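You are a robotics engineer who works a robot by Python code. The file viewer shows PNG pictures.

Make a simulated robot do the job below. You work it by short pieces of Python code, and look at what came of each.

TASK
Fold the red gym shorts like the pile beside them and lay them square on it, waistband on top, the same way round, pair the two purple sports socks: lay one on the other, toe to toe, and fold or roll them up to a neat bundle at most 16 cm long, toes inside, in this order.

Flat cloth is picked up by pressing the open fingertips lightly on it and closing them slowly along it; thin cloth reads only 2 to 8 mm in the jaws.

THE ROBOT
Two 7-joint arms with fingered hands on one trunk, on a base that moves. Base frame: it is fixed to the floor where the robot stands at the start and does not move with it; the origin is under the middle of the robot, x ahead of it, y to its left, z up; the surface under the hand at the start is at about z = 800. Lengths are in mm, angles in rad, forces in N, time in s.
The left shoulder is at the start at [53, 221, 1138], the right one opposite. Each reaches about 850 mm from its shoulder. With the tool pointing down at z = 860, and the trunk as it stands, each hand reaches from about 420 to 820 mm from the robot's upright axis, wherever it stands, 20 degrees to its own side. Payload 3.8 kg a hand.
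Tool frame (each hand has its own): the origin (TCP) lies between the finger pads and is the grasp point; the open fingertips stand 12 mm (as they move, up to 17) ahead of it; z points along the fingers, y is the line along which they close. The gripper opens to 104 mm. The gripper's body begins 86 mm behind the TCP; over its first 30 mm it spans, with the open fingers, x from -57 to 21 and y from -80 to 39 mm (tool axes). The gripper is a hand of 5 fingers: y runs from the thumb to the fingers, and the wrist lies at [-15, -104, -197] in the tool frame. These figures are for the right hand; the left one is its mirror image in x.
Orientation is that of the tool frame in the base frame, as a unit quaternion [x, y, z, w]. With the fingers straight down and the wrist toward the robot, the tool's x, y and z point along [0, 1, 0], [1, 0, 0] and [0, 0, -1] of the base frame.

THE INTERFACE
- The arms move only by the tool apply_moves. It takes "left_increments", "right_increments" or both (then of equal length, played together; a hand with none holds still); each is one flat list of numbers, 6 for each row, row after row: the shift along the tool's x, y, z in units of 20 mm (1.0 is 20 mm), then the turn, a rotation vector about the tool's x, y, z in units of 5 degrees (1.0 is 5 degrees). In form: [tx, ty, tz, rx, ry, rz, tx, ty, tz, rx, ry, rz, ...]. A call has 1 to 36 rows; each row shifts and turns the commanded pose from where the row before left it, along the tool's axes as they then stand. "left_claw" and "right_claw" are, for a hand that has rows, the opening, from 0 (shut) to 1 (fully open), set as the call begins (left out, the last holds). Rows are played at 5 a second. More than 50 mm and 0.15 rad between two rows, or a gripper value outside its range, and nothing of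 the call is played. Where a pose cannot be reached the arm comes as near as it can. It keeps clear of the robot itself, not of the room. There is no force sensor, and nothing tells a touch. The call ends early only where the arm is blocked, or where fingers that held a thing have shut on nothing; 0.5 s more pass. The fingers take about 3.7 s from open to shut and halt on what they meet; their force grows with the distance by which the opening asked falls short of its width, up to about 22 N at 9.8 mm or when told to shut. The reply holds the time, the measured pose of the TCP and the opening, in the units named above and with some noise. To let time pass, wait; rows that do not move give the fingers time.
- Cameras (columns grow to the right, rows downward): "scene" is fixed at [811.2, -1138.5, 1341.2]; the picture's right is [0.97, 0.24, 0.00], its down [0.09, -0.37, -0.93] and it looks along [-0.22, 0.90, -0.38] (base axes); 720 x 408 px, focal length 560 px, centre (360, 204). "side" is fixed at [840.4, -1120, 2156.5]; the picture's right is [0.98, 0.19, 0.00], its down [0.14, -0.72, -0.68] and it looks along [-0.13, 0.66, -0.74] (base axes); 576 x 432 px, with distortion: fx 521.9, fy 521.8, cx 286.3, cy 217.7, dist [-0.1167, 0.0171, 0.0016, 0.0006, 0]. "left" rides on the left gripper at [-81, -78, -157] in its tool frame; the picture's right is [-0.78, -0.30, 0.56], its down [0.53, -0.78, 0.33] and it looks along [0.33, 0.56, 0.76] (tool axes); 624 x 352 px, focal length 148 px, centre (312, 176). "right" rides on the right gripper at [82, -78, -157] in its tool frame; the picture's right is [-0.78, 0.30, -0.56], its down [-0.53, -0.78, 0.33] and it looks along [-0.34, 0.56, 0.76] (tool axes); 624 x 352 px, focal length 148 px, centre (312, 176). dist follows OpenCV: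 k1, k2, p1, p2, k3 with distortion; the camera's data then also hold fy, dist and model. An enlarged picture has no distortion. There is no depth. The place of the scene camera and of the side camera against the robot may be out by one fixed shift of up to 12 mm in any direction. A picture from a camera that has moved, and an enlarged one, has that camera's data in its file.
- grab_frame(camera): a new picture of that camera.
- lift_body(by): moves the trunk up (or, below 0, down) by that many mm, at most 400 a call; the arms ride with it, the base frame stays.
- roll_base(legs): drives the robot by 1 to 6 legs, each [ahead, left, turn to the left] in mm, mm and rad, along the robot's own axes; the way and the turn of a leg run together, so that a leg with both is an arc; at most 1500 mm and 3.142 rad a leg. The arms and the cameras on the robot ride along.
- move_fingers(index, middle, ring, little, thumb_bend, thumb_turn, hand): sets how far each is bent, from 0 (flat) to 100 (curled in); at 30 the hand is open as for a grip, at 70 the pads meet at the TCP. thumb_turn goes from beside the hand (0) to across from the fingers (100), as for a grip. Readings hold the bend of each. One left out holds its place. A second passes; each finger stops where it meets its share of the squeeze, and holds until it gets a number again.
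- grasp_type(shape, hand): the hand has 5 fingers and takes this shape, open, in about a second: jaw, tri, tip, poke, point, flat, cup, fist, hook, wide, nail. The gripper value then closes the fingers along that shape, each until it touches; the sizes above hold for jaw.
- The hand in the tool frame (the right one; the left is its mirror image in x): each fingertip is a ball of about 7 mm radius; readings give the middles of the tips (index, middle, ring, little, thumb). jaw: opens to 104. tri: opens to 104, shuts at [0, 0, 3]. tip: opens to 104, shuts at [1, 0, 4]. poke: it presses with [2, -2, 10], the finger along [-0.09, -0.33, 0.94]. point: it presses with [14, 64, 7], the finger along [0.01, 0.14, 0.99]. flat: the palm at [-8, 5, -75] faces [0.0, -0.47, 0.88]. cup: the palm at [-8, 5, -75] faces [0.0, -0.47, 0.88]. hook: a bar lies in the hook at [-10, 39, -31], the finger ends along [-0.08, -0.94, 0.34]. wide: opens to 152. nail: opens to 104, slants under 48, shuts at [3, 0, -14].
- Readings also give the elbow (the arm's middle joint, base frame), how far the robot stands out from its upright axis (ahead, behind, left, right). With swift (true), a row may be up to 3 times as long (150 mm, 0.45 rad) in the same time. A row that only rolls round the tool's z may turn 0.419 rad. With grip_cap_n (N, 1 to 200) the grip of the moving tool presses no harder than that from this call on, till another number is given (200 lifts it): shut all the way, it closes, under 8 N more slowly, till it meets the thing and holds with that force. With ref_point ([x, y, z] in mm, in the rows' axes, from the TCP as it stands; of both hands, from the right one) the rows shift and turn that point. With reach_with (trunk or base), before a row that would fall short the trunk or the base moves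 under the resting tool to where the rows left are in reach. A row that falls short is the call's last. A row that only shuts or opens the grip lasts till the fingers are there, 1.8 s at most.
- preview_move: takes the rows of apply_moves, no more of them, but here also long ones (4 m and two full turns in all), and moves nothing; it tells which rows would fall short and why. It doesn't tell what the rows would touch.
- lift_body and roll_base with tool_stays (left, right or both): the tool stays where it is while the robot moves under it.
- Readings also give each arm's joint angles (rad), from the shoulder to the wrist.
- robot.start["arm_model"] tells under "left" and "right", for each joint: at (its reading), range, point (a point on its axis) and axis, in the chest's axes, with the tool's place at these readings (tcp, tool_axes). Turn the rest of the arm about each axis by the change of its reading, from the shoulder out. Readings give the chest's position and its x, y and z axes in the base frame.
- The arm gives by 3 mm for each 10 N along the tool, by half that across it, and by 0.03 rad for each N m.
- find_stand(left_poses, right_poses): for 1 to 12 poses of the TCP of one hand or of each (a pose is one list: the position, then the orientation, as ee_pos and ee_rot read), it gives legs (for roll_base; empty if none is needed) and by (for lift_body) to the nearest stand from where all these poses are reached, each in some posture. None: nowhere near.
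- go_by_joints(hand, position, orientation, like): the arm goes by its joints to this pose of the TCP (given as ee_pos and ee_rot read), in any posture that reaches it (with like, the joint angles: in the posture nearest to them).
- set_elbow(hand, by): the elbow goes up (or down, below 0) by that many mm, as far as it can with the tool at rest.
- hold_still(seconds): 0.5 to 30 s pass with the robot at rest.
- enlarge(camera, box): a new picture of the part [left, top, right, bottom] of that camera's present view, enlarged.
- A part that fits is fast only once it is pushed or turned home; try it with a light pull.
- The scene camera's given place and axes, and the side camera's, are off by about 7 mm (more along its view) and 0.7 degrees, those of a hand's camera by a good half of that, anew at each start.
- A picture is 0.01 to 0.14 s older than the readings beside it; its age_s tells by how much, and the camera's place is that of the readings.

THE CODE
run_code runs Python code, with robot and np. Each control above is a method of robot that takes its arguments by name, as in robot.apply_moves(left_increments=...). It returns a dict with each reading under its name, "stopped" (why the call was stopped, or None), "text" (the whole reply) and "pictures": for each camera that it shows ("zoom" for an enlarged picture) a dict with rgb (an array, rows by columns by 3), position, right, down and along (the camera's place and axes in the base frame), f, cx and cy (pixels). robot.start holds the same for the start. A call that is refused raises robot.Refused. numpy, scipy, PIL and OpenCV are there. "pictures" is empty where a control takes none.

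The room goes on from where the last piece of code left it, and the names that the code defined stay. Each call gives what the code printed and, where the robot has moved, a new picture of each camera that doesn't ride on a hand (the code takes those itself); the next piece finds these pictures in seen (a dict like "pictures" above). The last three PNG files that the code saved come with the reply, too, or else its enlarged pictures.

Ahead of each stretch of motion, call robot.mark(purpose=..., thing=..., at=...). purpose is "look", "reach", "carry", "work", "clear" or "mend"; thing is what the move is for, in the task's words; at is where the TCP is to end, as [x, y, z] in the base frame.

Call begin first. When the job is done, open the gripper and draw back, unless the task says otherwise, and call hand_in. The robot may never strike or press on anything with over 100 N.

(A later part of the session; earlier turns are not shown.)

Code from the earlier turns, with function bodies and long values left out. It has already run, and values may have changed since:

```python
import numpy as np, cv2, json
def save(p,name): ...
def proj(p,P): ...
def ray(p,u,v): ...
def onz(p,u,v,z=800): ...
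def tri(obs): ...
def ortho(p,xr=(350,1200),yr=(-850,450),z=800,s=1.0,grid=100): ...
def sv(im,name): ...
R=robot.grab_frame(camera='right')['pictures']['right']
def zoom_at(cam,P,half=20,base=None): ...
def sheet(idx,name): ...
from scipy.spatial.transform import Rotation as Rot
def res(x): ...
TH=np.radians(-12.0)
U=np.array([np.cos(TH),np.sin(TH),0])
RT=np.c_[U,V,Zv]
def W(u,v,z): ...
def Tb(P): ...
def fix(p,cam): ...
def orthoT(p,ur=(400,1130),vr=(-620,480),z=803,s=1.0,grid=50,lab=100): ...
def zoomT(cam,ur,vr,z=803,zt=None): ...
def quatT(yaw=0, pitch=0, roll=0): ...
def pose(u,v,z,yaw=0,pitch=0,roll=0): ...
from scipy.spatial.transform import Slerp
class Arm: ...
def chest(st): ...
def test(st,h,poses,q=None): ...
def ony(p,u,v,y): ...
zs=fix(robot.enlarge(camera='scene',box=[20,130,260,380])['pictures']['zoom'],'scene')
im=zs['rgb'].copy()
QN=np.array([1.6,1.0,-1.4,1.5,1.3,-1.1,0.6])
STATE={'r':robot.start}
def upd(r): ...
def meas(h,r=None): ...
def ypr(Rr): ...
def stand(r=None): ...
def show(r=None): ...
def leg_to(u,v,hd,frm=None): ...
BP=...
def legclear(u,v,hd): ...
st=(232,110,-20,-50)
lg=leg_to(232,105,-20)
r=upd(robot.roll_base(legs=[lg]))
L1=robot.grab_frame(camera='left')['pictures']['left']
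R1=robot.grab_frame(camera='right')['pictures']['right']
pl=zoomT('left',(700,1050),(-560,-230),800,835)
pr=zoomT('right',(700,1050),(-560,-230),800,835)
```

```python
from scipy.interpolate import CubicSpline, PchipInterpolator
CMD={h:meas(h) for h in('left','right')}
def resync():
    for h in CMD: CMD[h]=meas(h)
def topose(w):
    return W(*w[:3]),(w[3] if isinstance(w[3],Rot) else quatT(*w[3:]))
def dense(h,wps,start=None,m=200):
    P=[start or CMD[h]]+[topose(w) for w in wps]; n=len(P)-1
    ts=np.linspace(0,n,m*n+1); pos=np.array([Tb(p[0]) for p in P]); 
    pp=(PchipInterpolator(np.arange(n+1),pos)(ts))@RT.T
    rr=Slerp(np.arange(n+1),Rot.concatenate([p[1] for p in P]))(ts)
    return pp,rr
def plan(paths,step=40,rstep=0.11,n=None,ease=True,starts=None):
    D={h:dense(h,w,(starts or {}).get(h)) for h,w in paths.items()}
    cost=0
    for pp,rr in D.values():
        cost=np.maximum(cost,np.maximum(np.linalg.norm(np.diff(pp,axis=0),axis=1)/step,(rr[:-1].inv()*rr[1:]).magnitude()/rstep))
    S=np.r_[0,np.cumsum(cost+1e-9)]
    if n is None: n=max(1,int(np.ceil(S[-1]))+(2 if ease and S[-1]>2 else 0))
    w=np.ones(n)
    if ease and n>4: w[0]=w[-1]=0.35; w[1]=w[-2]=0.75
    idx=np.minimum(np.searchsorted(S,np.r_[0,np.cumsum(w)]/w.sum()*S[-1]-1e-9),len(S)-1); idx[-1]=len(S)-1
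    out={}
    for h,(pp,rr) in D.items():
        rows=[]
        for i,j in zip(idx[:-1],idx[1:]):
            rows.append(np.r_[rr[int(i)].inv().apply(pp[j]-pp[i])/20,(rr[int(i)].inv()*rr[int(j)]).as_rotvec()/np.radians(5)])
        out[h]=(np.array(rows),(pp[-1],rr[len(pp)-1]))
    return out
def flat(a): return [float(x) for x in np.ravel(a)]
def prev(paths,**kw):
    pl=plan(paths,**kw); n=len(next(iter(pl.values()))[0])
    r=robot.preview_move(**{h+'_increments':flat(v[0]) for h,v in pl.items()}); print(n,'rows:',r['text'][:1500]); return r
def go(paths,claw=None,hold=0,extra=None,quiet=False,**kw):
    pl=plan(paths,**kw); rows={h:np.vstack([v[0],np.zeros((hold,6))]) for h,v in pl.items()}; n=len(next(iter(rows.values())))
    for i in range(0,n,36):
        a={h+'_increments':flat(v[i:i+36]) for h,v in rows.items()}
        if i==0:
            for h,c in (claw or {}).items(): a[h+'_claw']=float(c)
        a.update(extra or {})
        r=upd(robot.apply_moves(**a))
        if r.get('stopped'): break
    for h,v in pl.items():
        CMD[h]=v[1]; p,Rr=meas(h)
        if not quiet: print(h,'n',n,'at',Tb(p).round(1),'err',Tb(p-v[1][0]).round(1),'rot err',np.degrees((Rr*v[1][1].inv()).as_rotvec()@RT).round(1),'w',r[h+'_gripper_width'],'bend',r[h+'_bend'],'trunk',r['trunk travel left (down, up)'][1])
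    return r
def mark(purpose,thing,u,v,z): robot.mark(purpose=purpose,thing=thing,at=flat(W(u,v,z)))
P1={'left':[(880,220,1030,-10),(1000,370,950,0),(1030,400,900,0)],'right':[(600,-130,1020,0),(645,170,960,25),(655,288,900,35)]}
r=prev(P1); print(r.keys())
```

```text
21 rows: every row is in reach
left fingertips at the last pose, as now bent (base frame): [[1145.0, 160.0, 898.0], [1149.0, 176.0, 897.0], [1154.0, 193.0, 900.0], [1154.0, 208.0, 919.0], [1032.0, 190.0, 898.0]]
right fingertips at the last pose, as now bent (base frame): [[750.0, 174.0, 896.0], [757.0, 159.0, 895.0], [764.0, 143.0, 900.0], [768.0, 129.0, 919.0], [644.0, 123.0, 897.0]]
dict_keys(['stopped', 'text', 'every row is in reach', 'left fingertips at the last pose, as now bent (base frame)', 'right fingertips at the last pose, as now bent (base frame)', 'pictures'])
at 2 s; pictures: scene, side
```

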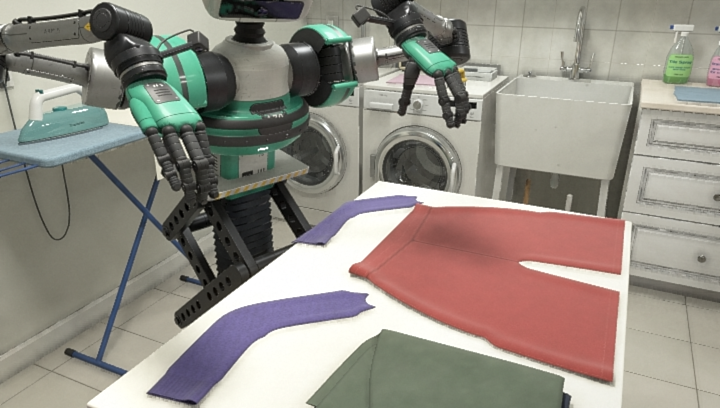

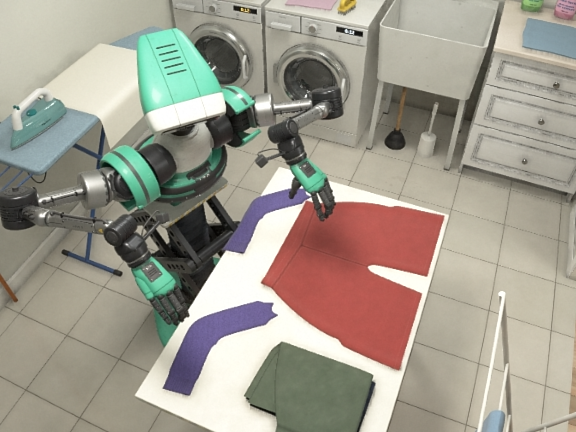

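```python
mark('reach','red gym shorts',1030,400,850)
r=upd(robot.lift_body(by=-50)); show(); resync()
P1={'left':[(880,220,1000,-10),(1005,375,930,0),(1030,400,850,0)],'right':[(600,-130,990,0),(645,190,930,25),(655,288,850,33)]}
r=prev(P1)
if 'every row is in reach' in r['text']:
    r=go(P1,claw={'left':0.58,'right':0.58}); show(); print(r['left_fingertips'],r['right_fingertips'])
    L2=robot.grab_frame(camera='left')['pictures']['left']; R2=robot.grab_frame(camera='right')['pictures']['right']
    sv(cv2.resize(np.vstack([L2['rgb'],R2['rgb']]),None,fx=1.6,fy=1.6,interpolation=cv2.INTER_CUBIC),'h.png')
```

```text
t 3.5 stand [238.9 101.1 -19.9] trunk [-166.0, 290.0] chest [278.1, 33.9, 1090.8]
left [ 707.1   24.1 1057.6] ypr [-20.4   0.3  -0. ] w 103.7 q [ 1.63  0.61 -0.85  2.11  1.07 -2.01  1.14] elb [ 666.  338. 1062.]
right [ 503.9 -385.6 1030. ] ypr [-20.6   0.2  -0.3] w 103.7 q [ 1.06  1.98 -0.48  2.24  1.73 -1.12  0.5 ] elb [  76. -366. 1172.]
21 rows: every row is in reach
left fingertips at the last pose, as now bent (base frame): [[1148.0, 158.0, 846.0], [1152.0, 174.0, 845.0], [1157.0, 190.0, 849.0], [1157.0, 206.0, 868.0], [1035.0, 188.0, 847.0]]
right fingertips at the last pose, as now bent (base frame): [[752.0, 172.0, 845.0], [759.0, 157.0, 844.0], [765.0, 141.0, 848.0], [769.0, 126.0, 867.0], [645.0, 125.0, 846.0]]
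left n 21 at [1032.5  399.   849.7] err [ 2.5 -1.  -0.3] rot err [ 0.1  0.3 -0.3] w 60.8 bend [47.0, 47.0, 46.0, 47.0, 47.0, 100.0] trunk 290.0
right n 21 at [654.5 288.3 848.1] err [-0.5  0.3 -1.9] rot err [-0.2  0.3  0. ] w 61.4 bend [47.0, 46.0, 47.0, 47.0, 46.0, 100.0] trunk 290.0
t 9.0 stand [238.8 101.1 -19.9] trunk [-166.0, 290.0] chest [279.3, 33.3, 1089.5]
left [1032.5  399.   849.7] ypr [-0.3 -0.3  0.1] w 60.8 q [ 1.36  1.09 -0.97  1.05  1.13 -1.03  0.28] elb [ 604.  466. 1030.]
right [654.5 288.3 848.1] ypr [33.  -0.4 -0. ] w 61.4 q [ 1.68 -0.34 -1.6   1.5   0.93 -1.19  1.01] elb [ 518. -104. 1050.]
[[-6.3, 37.0, 3.4], [11.3, 38.4, 4.3], [26.8, 37.5, 0.6], [42.2, 40.3, -12.4], [0.0, -38.5, 3.7]] [[5.6, 37.1, 4.1], [-11.4, 37.8, 4.0], [-27.2, 38.6, -0.5], [-42.7, 40.0, -12.3], [-0.1, -38.1, 2.9]]
at 9 s; pictures: scene, side, h.png
```

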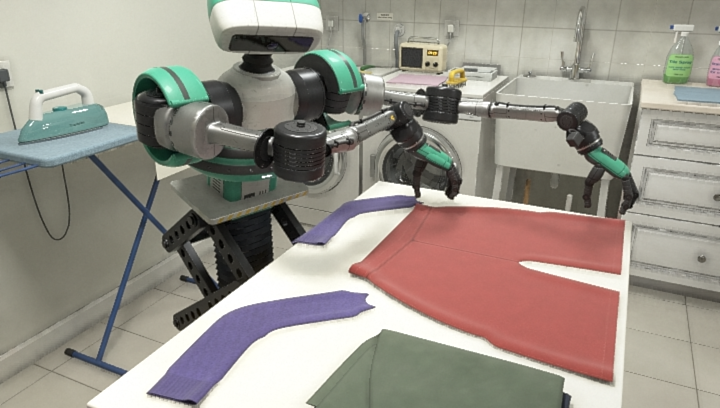

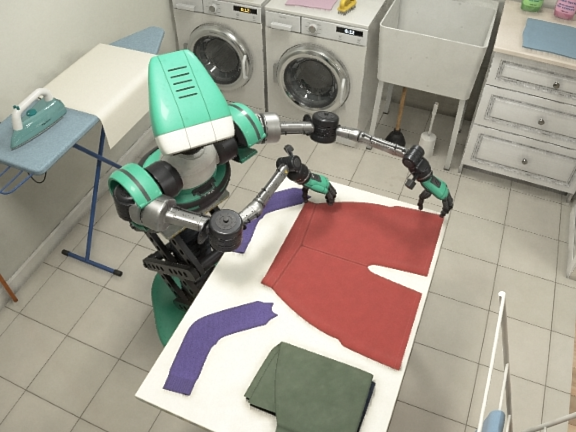

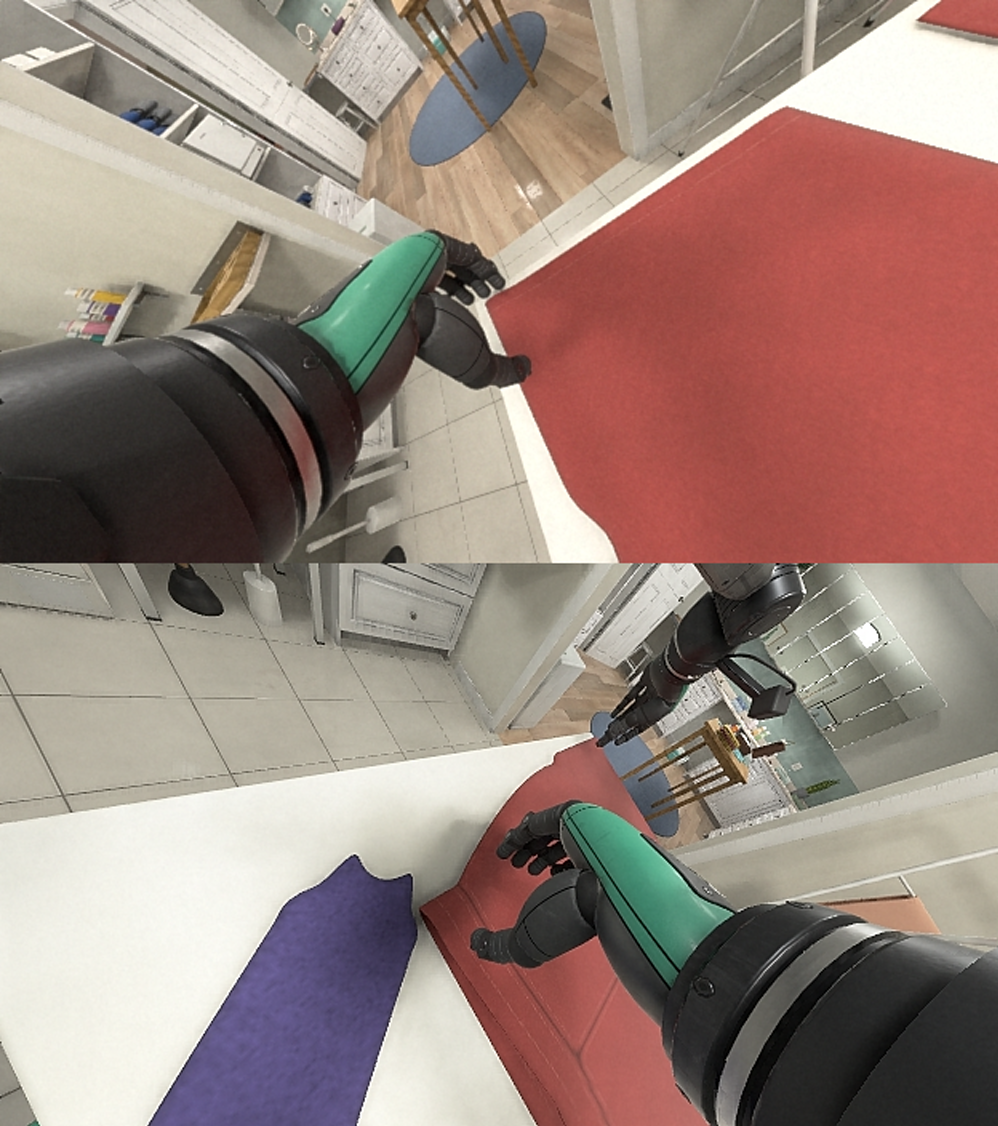

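```python
print(r['chest axes'])
def tips(h,r=None):
    r=r or STATE['r']; p,Rr=meas(h,r); return p+Rr.apply(np.array(r[h+'_fingertips']))
def overlay_tips(im,ur,vr,s,hands=('left','right')):
    for h in hands:
        for t in Tb(tips(h)): cv2.circle(im,(int((vr[1]-t[1])*s),int((ur[1]-t[0])*s)),int(7*s),(255,255,0),1)
    return im
def drawtips(p,hands=('left','right')):
    im=p['rgb'].copy()
    for h in hands:
        for t in tips(h):
            u,v=proj(p,t); d=(t-p['position'])@p['along']
            if d>0: cv2.circle(im,(int(round(u)),int(round(v))),max(1,int(7*p['f']/d)),(255,255,0),1)
    return im
ul,vl=(940,1120),(300,480); ur_,vr_=(570,750),(200,380)
a1=zoomT('left',ul,vl); a2=zoomT('right',ur_,vr_)
sv(np.hstack([overlay_tips(orthoT(a1,ul,vl,s=3,grid=10,lab=50),ul,vl,3),overlay_tips(orthoT(a2,ur_,vr_,s=3,grid=10,lab=50),ur_,vr_,3)]),'o1.png')
b1=zoomT('scene',(980,1100),(340,450),800,880); b2=zoomT('scene',(590,720),(240,340),800,880)
c1=zoomT('side',(980,1100),(340,450),800,880); c2=zoomT('side',(590,720),(240,340),800,880)
sv(np.vstack([np.hstack([drawtips(b1),drawtips(b2)]),np.hstack([cv2.copyMakeBorder(drawtips(c),0,0,0,144,0) for c in(c1,c2)])]),'a.png')
sv(np.hstack([drawtips(a1),drawtips(a2)]),'h.png')
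```

```text
[[0.8268, -0.5181, -0.219], [0.5309, 0.8474, -0.0002], [0.1857, -0.1161, 0.9757]]
at 9 s; pictures: o1.png, a.png, h.png
```

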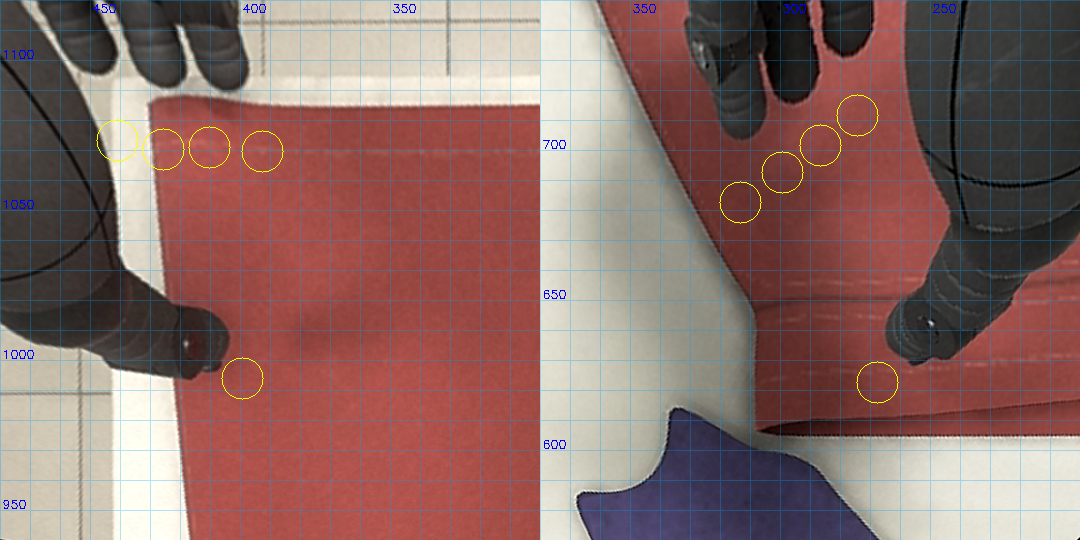

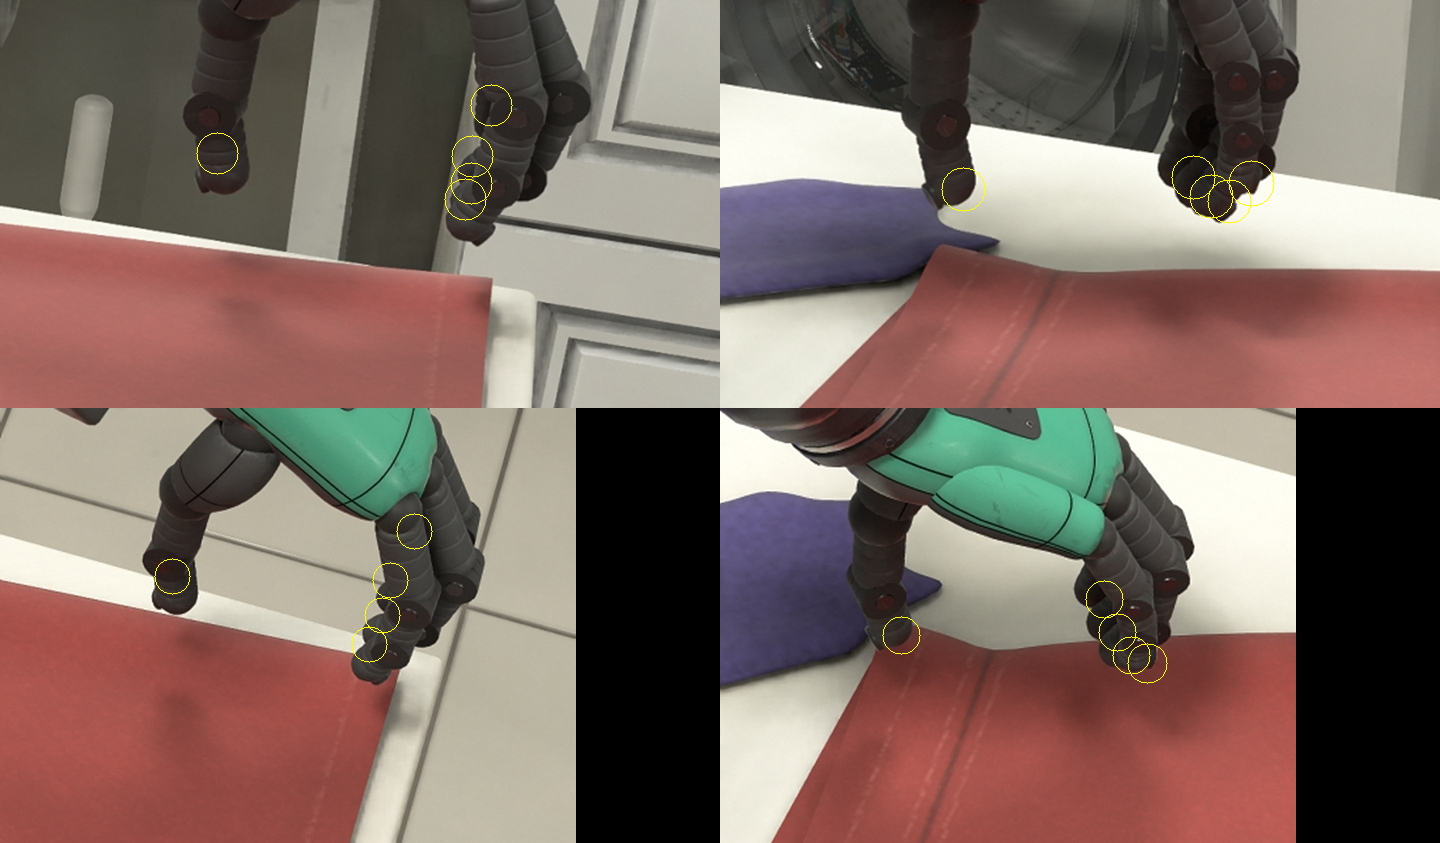

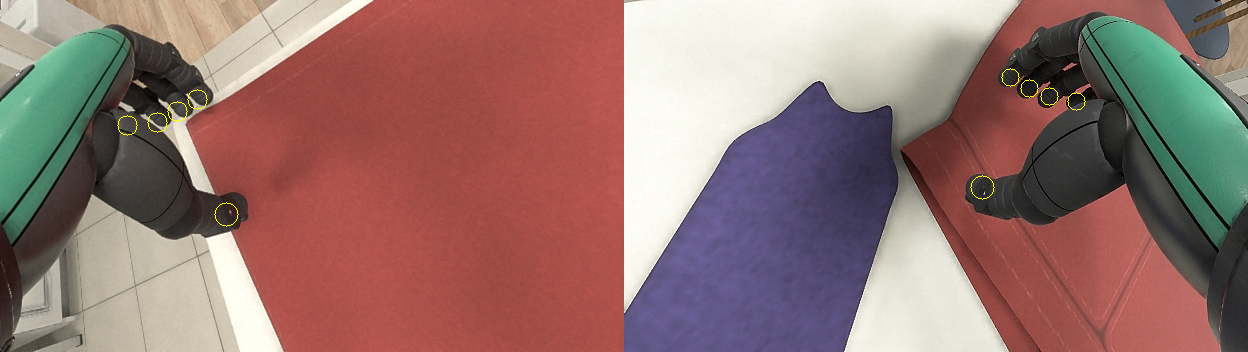

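```python
mark('reach','red gym shorts',1030,402,818)
r=go({'left':[(1030,402,820,0)],'right':[(657,289,813,33)]},step=10)
print(np.round(r['left_fingertips'],1).tolist(),np.round(r['right_fingertips'],1).tolist())
def closeups(boxes,name='a.png',zt=880,tipsdraw=False):
    rows=[]
    for cam in('scene','side'):
        row=[]
        for ur,vr in boxes:
            p=zoomT(cam,ur,vr,800,zt); im=drawtips(p) if tipsdraw else p['rgb']
            row.append(cv2.copyMakeBorder(im,0,0,0,720-im.shape[1],0))
        rows.append(np.hstack(row))
    sv(np.vstack(rows),name)
closeups([((980,1100),(340,450)),((590,720),(240,340))],zt=850)
```

```text
left n 6 at [1032.4  400.7  819.7] err [ 2.4 -1.3 -0.3] rot err [ 0.1  0.3 -0.3] w 60.8 bend [47.0, 47.0, 46.0, 47.0, 47.0, 100.0] trunk 290.0
right n 6 at [656.9 288.9 810.9] err [-0.1 -0.1 -2.1] rot err [-0.1  0.1  0.2] w 61.4 bend [47.0, 47.0, 47.0, 47.0, 46.0, 100.0] trunk 290.0
[[-6.3, 37.0, 3.4], [11.3, 38.4, 4.3], [26.8, 37.5, 0.6], [42.2, 40.3, -12.4], [0.0, -38.5, 3.7]] [[5.6, 37.1, 4.1], [-11.4, 37.8, 4.0], [-27.2, 38.6, -0.5], [-42.7, 40.0, -12.3], [-0.1, -38.1, 2.9]]
at 11 s; pictures: scene, side, a.png
```

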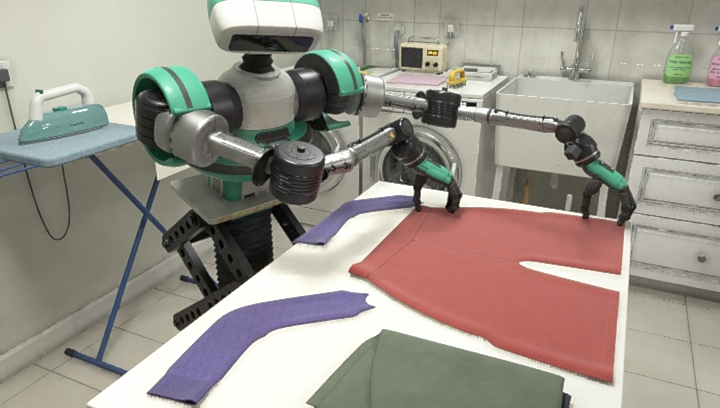

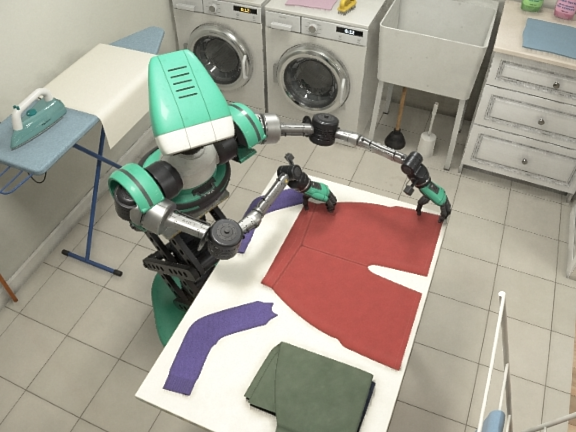

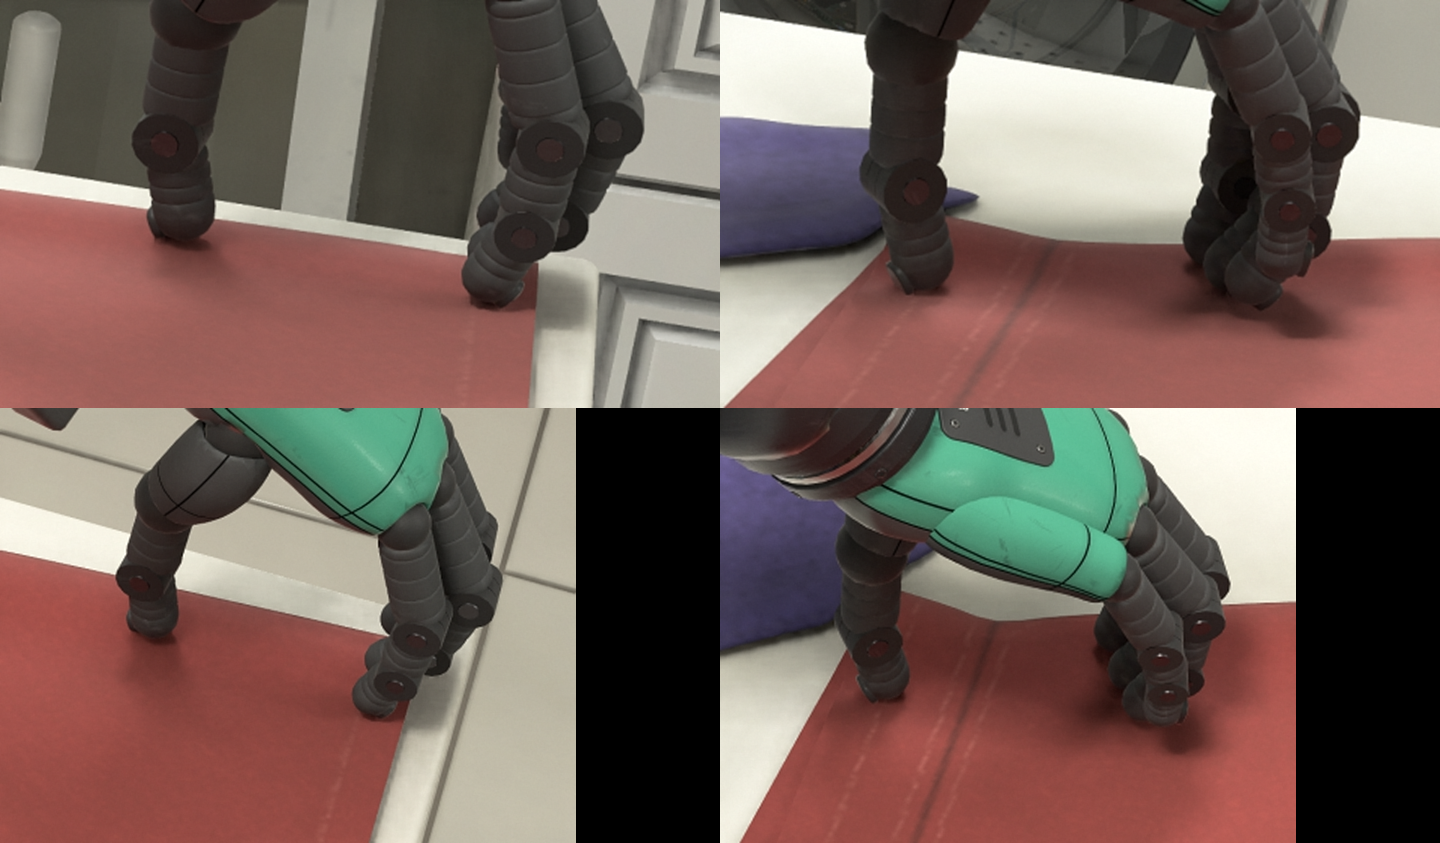

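```python
def press(hands,step=2.0,maxd=8,thr=0.9):
    e0={h:(meas(h)[0]-CMD[h][0])[2] for h in hands}; act=list(hands); d=0
    while act and d<maxd-1e-6:
        d+=step
        r=go({h:[tuple(Tb(CMD[h][0])-[0,0,step])+(CMD[h][1],)] for h in act},n=1,quiet=True)
        for h in list(act):
            p,Rr=meas(h); e=(p-CMD[h][0])[2]-e0[h]
            print(h,'z %.1f give %.1f'%(p[2],e),'rot',np.degrees((Rr*CMD[h][1].inv()).as_rotvec()@RT).round(1),'w',r[h+'_gripper_width'],r[h+'_bend'])
            if e>thr: act.remove(h)
press(['left','right'],step=2.5,maxd=7.5)
closeups([((980,1100),(340,450)),((590,720),(240,340))],zt=850)
```

```text
left z 817.9 give 0.7 rot [ 0.1  0.3 -0.3] w 60.8 [47.0, 47.0, 46.0, 47.0, 47.0, 100.0]
right z 810.3 give 1.9 rot [0.  0.  0.2] w 61.4 [47.0, 46.0, 47.0, 47.0, 46.0, 100.0]
left z 816.8 give 2.1 rot [ 0.2  0.  -0.3] w 60.8 [47.0, 46.0, 46.0, 47.0, 47.0, 100.0]
at 12 s; pictures: scene, side, a.png
```

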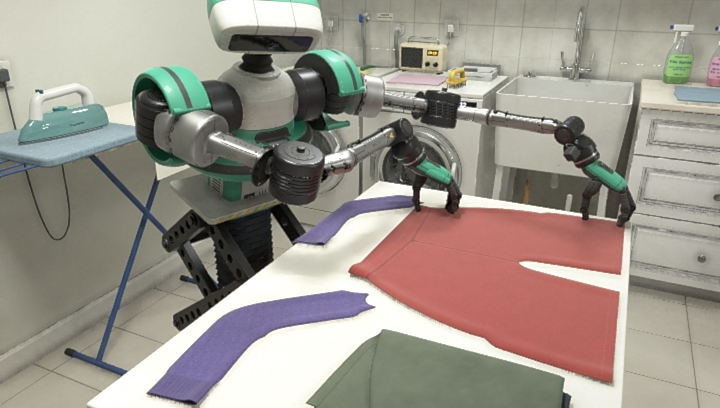

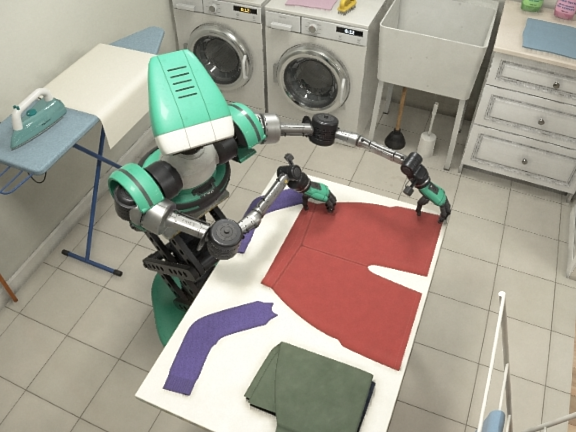

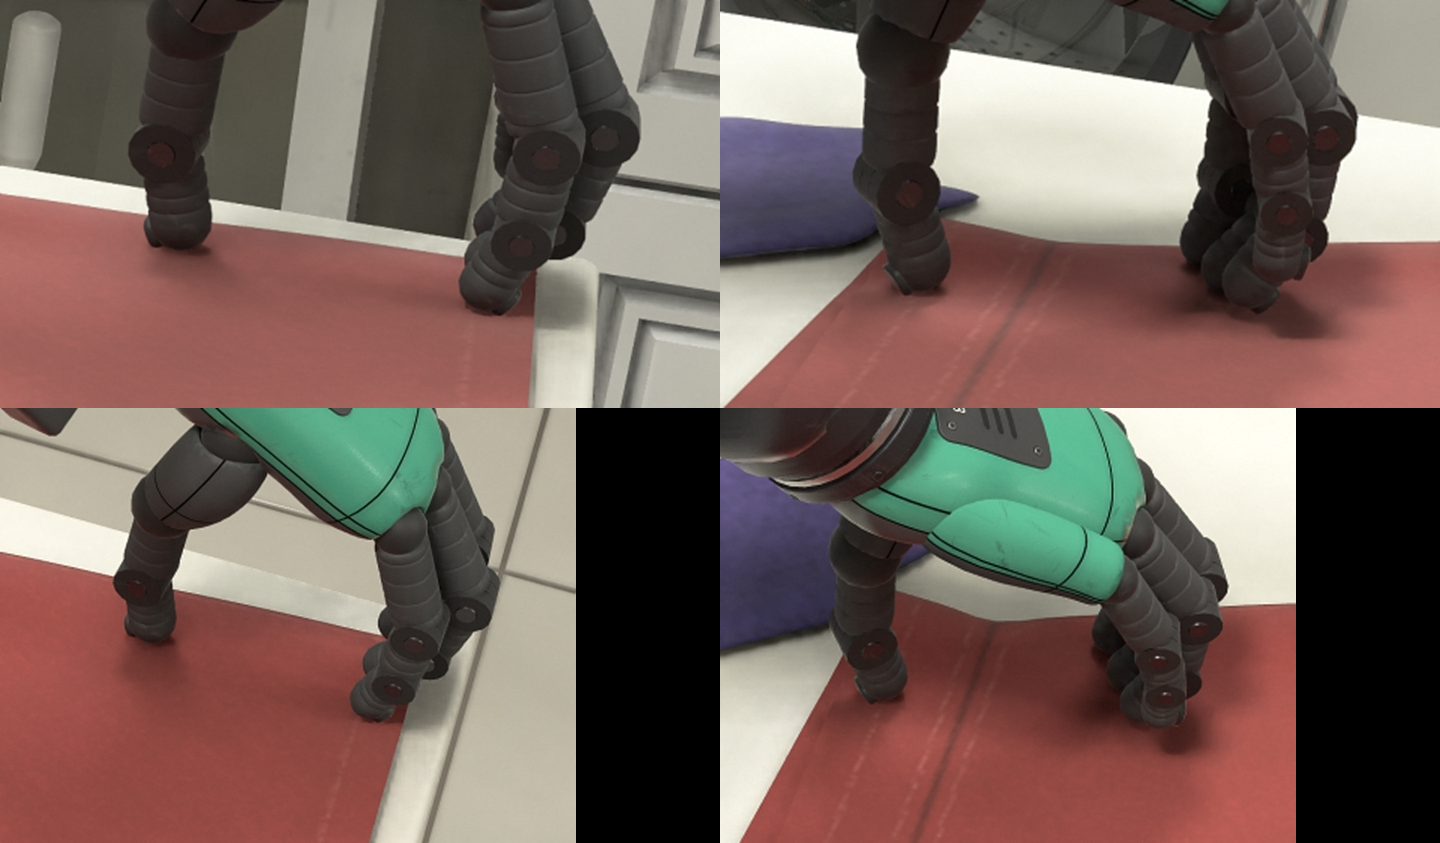

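```python
def rel(h,du=0,dv=0,dz=0,R=None): return tuple(Tb(CMD[h][0])+[du,dv,dz])+((R or CMD[h][1]),)
mark('work','red gym shorts',1003,401,817)
r=go({'left':[rel('left',-28,0,0.5)],'right':[rel('right',23,-14,0.3)]},n=10,ease=False,hold=4,claw={'left':0,'right':0})
print(r['text'][:200]); print(np.round(r['left_fingertips'],1).tolist(),np.round(r['right_fingertips'],1).tolist())
closeups([((940,1100),(320,450)),((590,750),(220,350))],zt=860)
def handpics(name='h.png',k=1.15):
    global LP,RP
    LP=robot.enlarge(camera='left',box=[230,110,450,300])['pictures']['zoom']; RP=robot.enlarge(camera='right',box=[174,110,394,300])['pictures']['zoom']
    sv(cv2.resize(np.hstack([LP['rgb'],RP['rgb']]),None,fx=k,fy=k,interpolation=cv2.INTER_CUBIC),name)
handpics()
```

```text
left n 14 at [1003.2  400.8  818.4] err [ 1.2 -1.2  2.9] rot err [ 0.1  0.2 -0.3] w 0.0 bend [68.0, 71.0, 72.0, 72.0, 70.0, 100.0] trunk 290.0
right n 14 at [678.4 275.8 811.1] err [-1.6  0.8  0.3] rot err [0.  0.  0.2] w 0.0 bend [70.0, 71.0, 72.0, 72.0, 68.0, 100.0] trunk 290.0
time_s: 15.2
left_ee_pos: [1064.6, 183.5, 818.4]
left_ee_rot: [0.779, 0.627, 0.0, -0.002]
left_gripper_width: 0.0
left_shape: jaw
left_bend: [68.0, 71.0, 72.0, 72.0, 70.0, 100.0]
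left_fingertips: [[-5
[[-5.7, 5.3, 5.7], [10.6, 2.0, 5.0], [27.0, -0.4, 1.6], [42.5, 1.8, -11.9], [-0.9, -9.3, 4.4]] [[5.8, 2.8, 4.6], [-8.9, 3.9, 3.5], [-28.1, -0.1, 0.5], [-42.6, 1.8, -12.0], [1.1, -13.1, 4.4]]
at 15 s; pictures: scene, side, a.png, h.png
```

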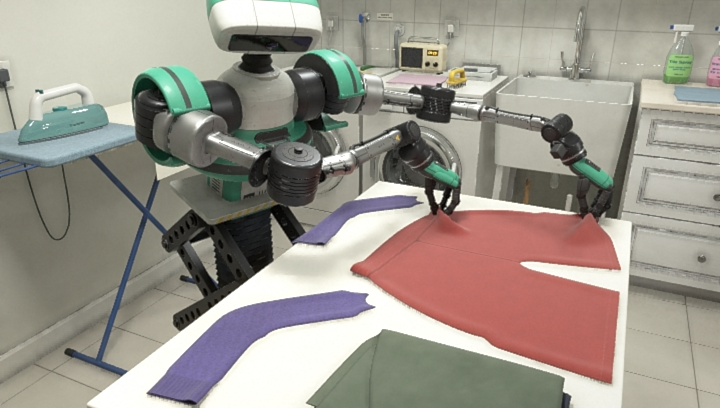

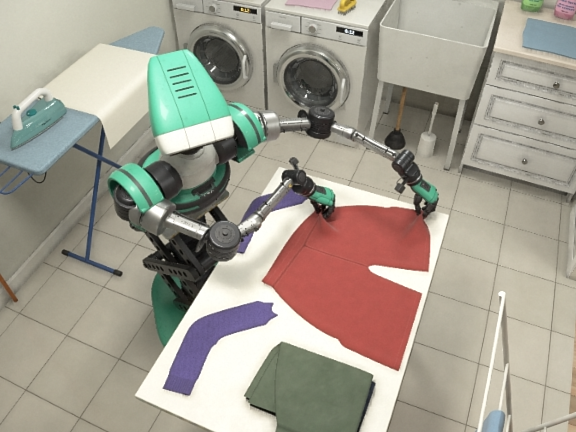

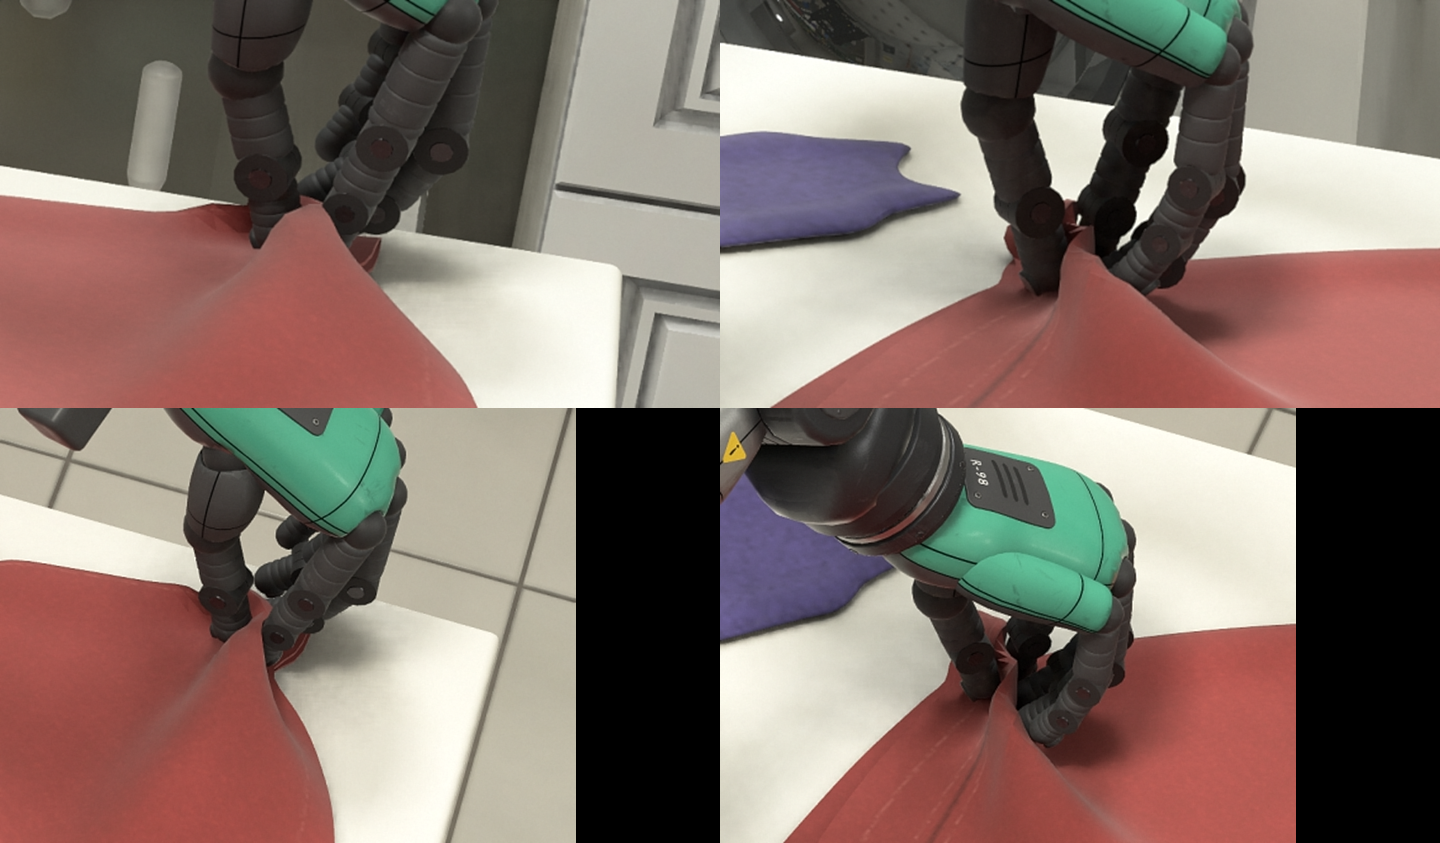

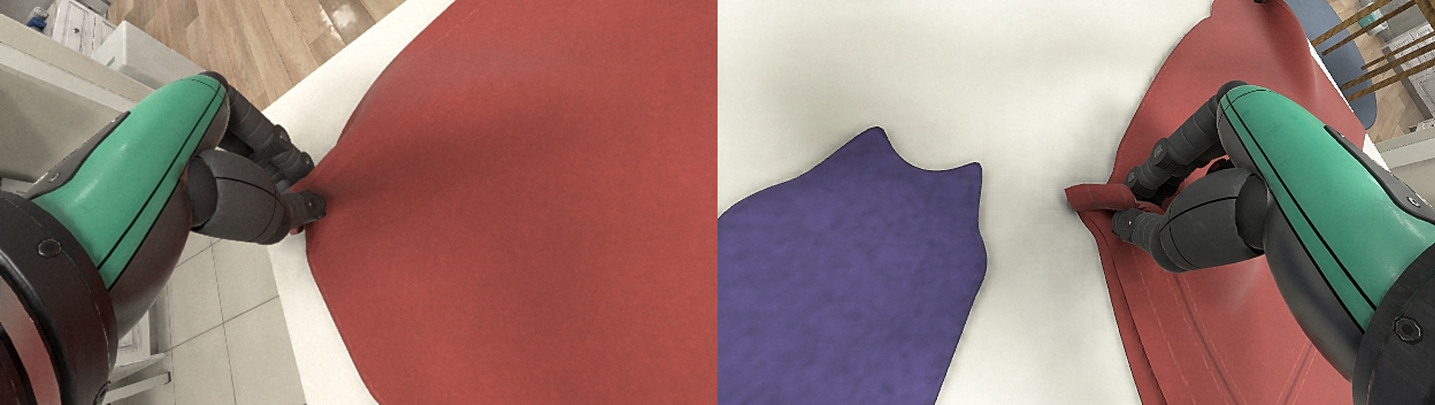

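```python
mark('work','red gym shorts',1003,290,1015)
Pf={'left':[(1002,390,870,0),(1002,355,950,3),(1002,292,1012,6)],'right':[(680,268,845,33),(680,247,890,33),(680,213,925,33)]}
r=go(Pf,step=28); show()
closeups([((600,1100),(50,450))],zt=1050)
handpics()
```

```text
left n 11 at [1004.1  290.9 1011.5] err [ 2.1 -1.1 -0.5] rot err [ 0.1  0.2 -0.3] w 0.0 bend [68.0, 71.0, 72.0, 72.0, 70.0, 100.0] trunk 290.0
right n 11 at [680.  213.1 922.3] err [ 0.   0.1 -2.7] rot err [ 0.1  0.1 -0.1] w 0.0 bend [69.0, 71.0, 72.0, 72.0, 68.0, 100.0] trunk 290.0
t 18.0 stand [238.8 101.1 -19.9] trunk [-166.0, 290.0] chest [279.4, 33.4, 1089.7]
left [1004.1  290.9 1011.5] ypr [ 5.7 -0.2  0.2] w 0.0 q [ 1.67  0.96 -0.98  1.26  0.95 -1.49  0.6 ] elb [ 632.  433. 1075.]
right [680.  213.1 922.3] ypr [32.9  0.   0.2] w 0.0 q [ 1.89 -0.09 -1.54  1.65  1.18 -1.16  0.93] elb [ 516. -175. 1112.]
at 18 s; pictures: scene, side, a.png, h.png
```

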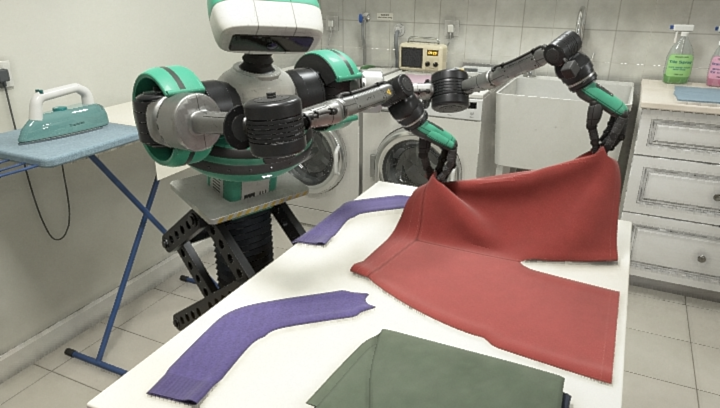

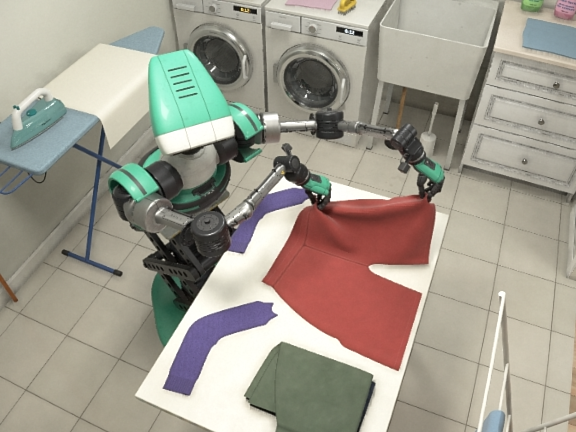

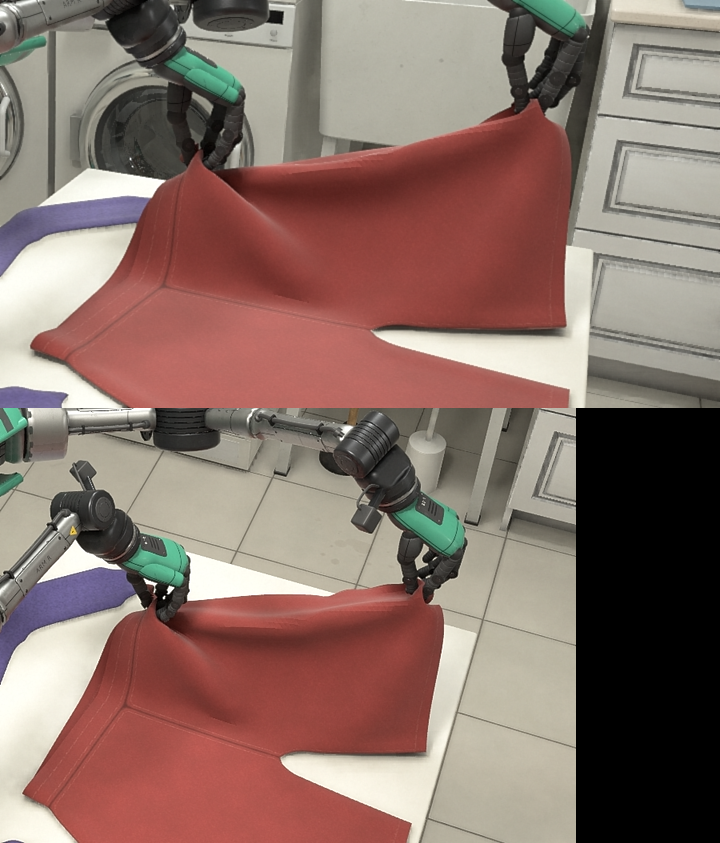

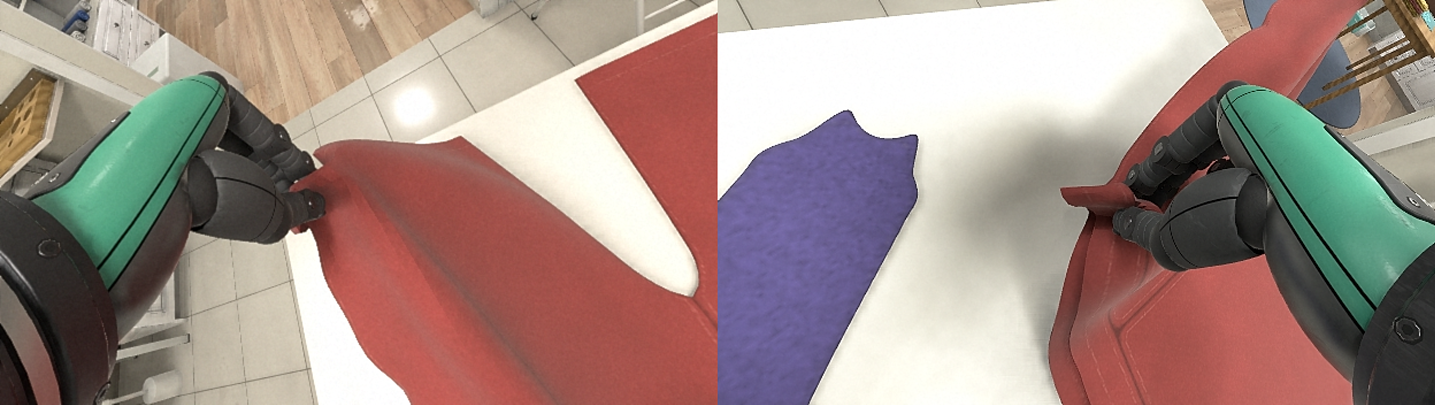

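```python
def chest(st):
    u,v,hd,dz=st; r=STATE['r']; s=stand(); 
    cR=np.array(r['chest axes']).T; cp=np.array(r['chest position']); b=W(s[0],s[1],0)
    Rz=Rot.from_euler('z',np.radians(hd-s[2])).as_matrix()
    return W(u,v,0)+Rz@(cp-b)+[0,0,dz],Rz@cR
def qcur(h): return np.array(STATE['r'][h+'_joint angles'])
def flipR(yaw,roll,pitch=0): # yaw first, then a roll about the table's u axis (wrist to the right +)
    return Rot.from_rotvec(U*np.radians(roll))*quatT(yaw,pitch)
s=stand(); st=(s[0],s[1],s[2],0)
test(st,'left',[(1003,200,1050,flipR(3,12)),(1003,120,1060,flipR(0,22))],qcur('left'))
test(st,'right',[(680,160,948,flipR(30,15)),(680,115,955,flipR(25,30))],qcur('right'))
for st in [(232,-15,-46,0)]:
    print(st,legclear(*st[:3]))
    test(st,'left',[(1003,120,1060,flipR(0,22)),(1003,-70,1000,flipR(-5,35)),(1003,-172,850,flipR(-10,40))],qcur('left'))
    test(st,'right',[(680,115,955,flipR(25,30)),(680,10,915,flipR(20,40)),(680,-45,845,flipR(15,45))],qcur('right'))
sv(orthoT(zoomT('side',(560,1110),(-250,450)),(560,1110),(-250,450),s=1.5),'o1.png')
```

```text
left [1003, 200, 1050] err 0 0.00 q [ 1.84  0.67 -1.11  1.12  0.79 -1.64  0.58] marg 0.36 j6 sw 557 elb [ 663.  353. 1106.] wr [ 898.  168. 1245.]
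left [1003, 120, 1060] err 0 0.00 q [ 1.94  0.36 -1.23  0.84  0.7  -1.66  0.51] marg 0.34 j6 sw 591 elb [ 667.  263. 1132.] wr [ 899.   60. 1249.]
right [680, 160, 948] err 0 0.00 q [ 1.8   0.22 -1.46  1.89  1.14 -1.    1.  ] marg 0.62 j2 sw 412 elb [ 489. -263. 1087.] wr [ 597.   46. 1122.]
right [680, 115, 955] err 0 0.00 q [ 1.65  0.48 -1.4   2.03  1.12 -0.82  1.06] marg 0.48 j4 sw 378 elb [ 445. -324. 1049.] wr [ 592.  -34. 1097.]
(232, -15, -46, 0) [182, 60, 314, 283, 283, 343]
left [1003, 120, 1060] err 0 0.00 q [ 1.71  1.49 -0.99  1.52  0.82 -1.76  0.44] marg 0.25 j6 sw 490 elb [ 682.  253. 1093.] wr [ 899.   60. 1249.]
left [1003, -70, 1000] err 0 0.00 q [ 1.71  0.94 -1.15  1.27  0.55 -1.88  0.52] marg 0.13 j6 sw 534 elb [ 732.  102. 1077.] wr [ 900. -163. 1175.]
left [1003, -172, 850] err 0 0.00 q [ 1.57  0.56 -1.29  0.83  0.5  -1.64  0.61] marg 0.37 j6 sw 592 elb [ 712.   -5. 1032.] wr [ 903. -274. 1022.]
right [680, 115, 955] err 27 0.04 q [ 1.77 -0.37 -1.51  1.44  1.29 -0.69  0.89] marg 0.03 j2 sw 506 elb [ 397. -313. 1077.] wr [ 598.  -54. 1097.]
right [680, 10, 915] err 0 0.00 q [ 1.6  -0.07 -1.55  1.61  1.38 -0.54  0.76] marg 0.33 j2 sw 474 elb [ 353. -387. 1027.] wr [ 587. -155. 1034.]
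right [680, -45, 845] err 0 0.00 q [ 1.43  0.06 -1.59  1.57  1.51 -0.46  0.54] marg 0.46 j2 sw 480 elb [ 318. -408.  978.] wr [ 583. -214.  955.]
at 18 s; pictures: o1.png
```

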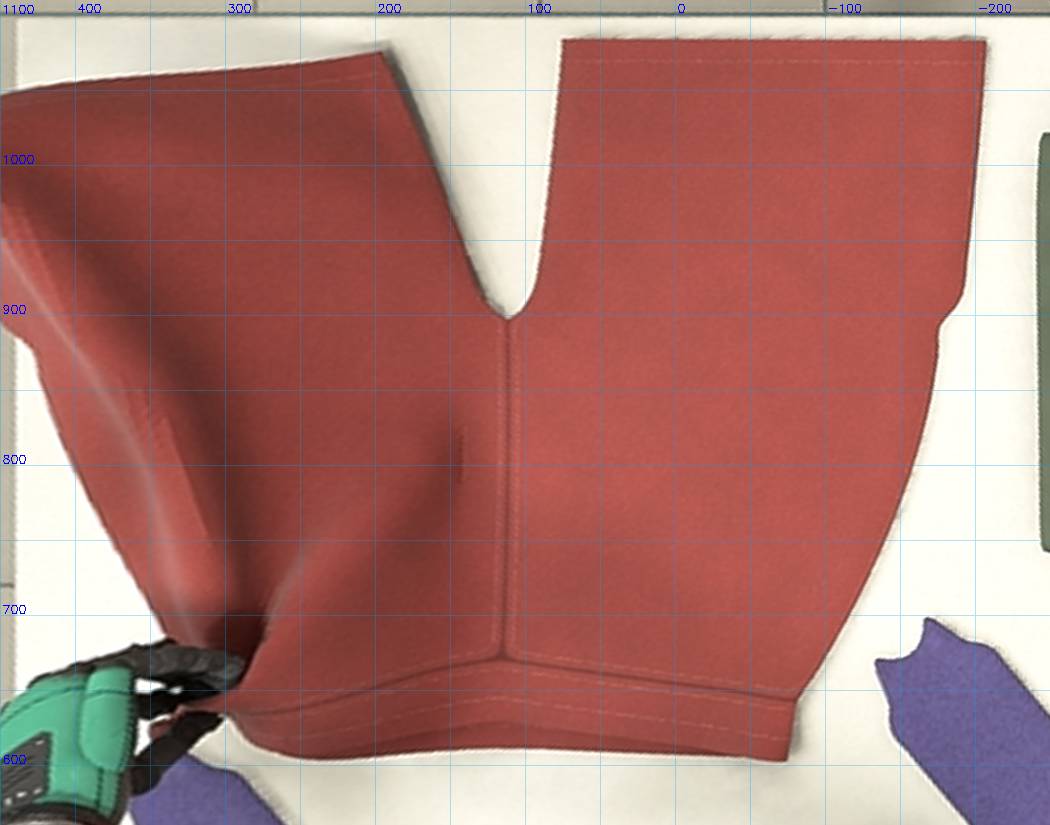

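```python
Pf={'left':[(1003,200,1045,flipR(3,12)),(1003,105,1048,flipR(0,22))],'right':[(680,150,948,flipR(29,20)),(680,72,945,flipR(22,38))]}
r=prev(Pf,step=32)
if 'every row is in reach' in r['text']:
    mark('work','red gym shorts',1003,105,1048)
    r=go(Pf,step=32)
    e0={h:meas(h) for h in CMD}
    r=upd(robot.roll_base(legs=[leg_to(232,-5,-45)],tool_stays='both')); show()
    for h in CMD: print(h,'drift',Tb(meas(h)[0]-e0[h][0]).round(1))
    closeups([((600,1100),(-200,300))],zt=1080)
    handpics()
```

```text
9 rows: every row is in reach
left fingertips at the last pose, as now bent (base frame): [[1008.0, -113.0, 1039.0], [1009.0, -96.0, 1046.0], [1008.0, -82.0, 1055.0], [1013.0, -73.0, 1073.0], [995.0, -105.0, 1042.0]]
right fingertips at the last pose, as now bent (base frame): [[683.0, -63.0, 943.0], [686.0, -76.0, 934.0], [686.0, -92.0, 926.0], [690.0, -111.0, 928.0], [669.0, -68.0, 937.0]]
left n 9 at [1005.2  102.9 1046.5] err [ 2.2 -2.1 -1.5] rot err [ 0.   0.1 -0.2] w 0.0 bend [68.0, 71.0, 72.0, 72.0, 70.0, 100.0] trunk 290.0
right n 9 at [679.6  73.  942.3] err [-0.4  1.  -2.7] rot err [ 0.1  0.4 -0.1] w 0.0 bend [69.0, 71.0, 72.0, 72.0, 68.0, 100.0] trunk 290.0
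t 25.1 stand [229.2  -2.6 -45.1] trunk [-167.0, 290.0] chest [241.5, -78.2, 1090.2]
left [1005.7  107.2 1045.7] ypr [-0.2 -0.1 22. ] w 0.0 q [ 1.73  1.42 -1.06  1.51  0.81 -1.75  0.5 ] elb [ 687.  254. 1092.]
right [681.   75.4 942. ] ypr [17.9 13.1 36. ] w 0.0 q [ 1.59 -0.22 -1.48  1.56  1.25 -0.65  0.86] elb [ 381. -340. 1030.]
left drift [ 0.5  4.3 -0.8]
right drift [ 1.4  2.4 -0.3]
at 26 s; pictures: scene, side, a.png, h.png
```

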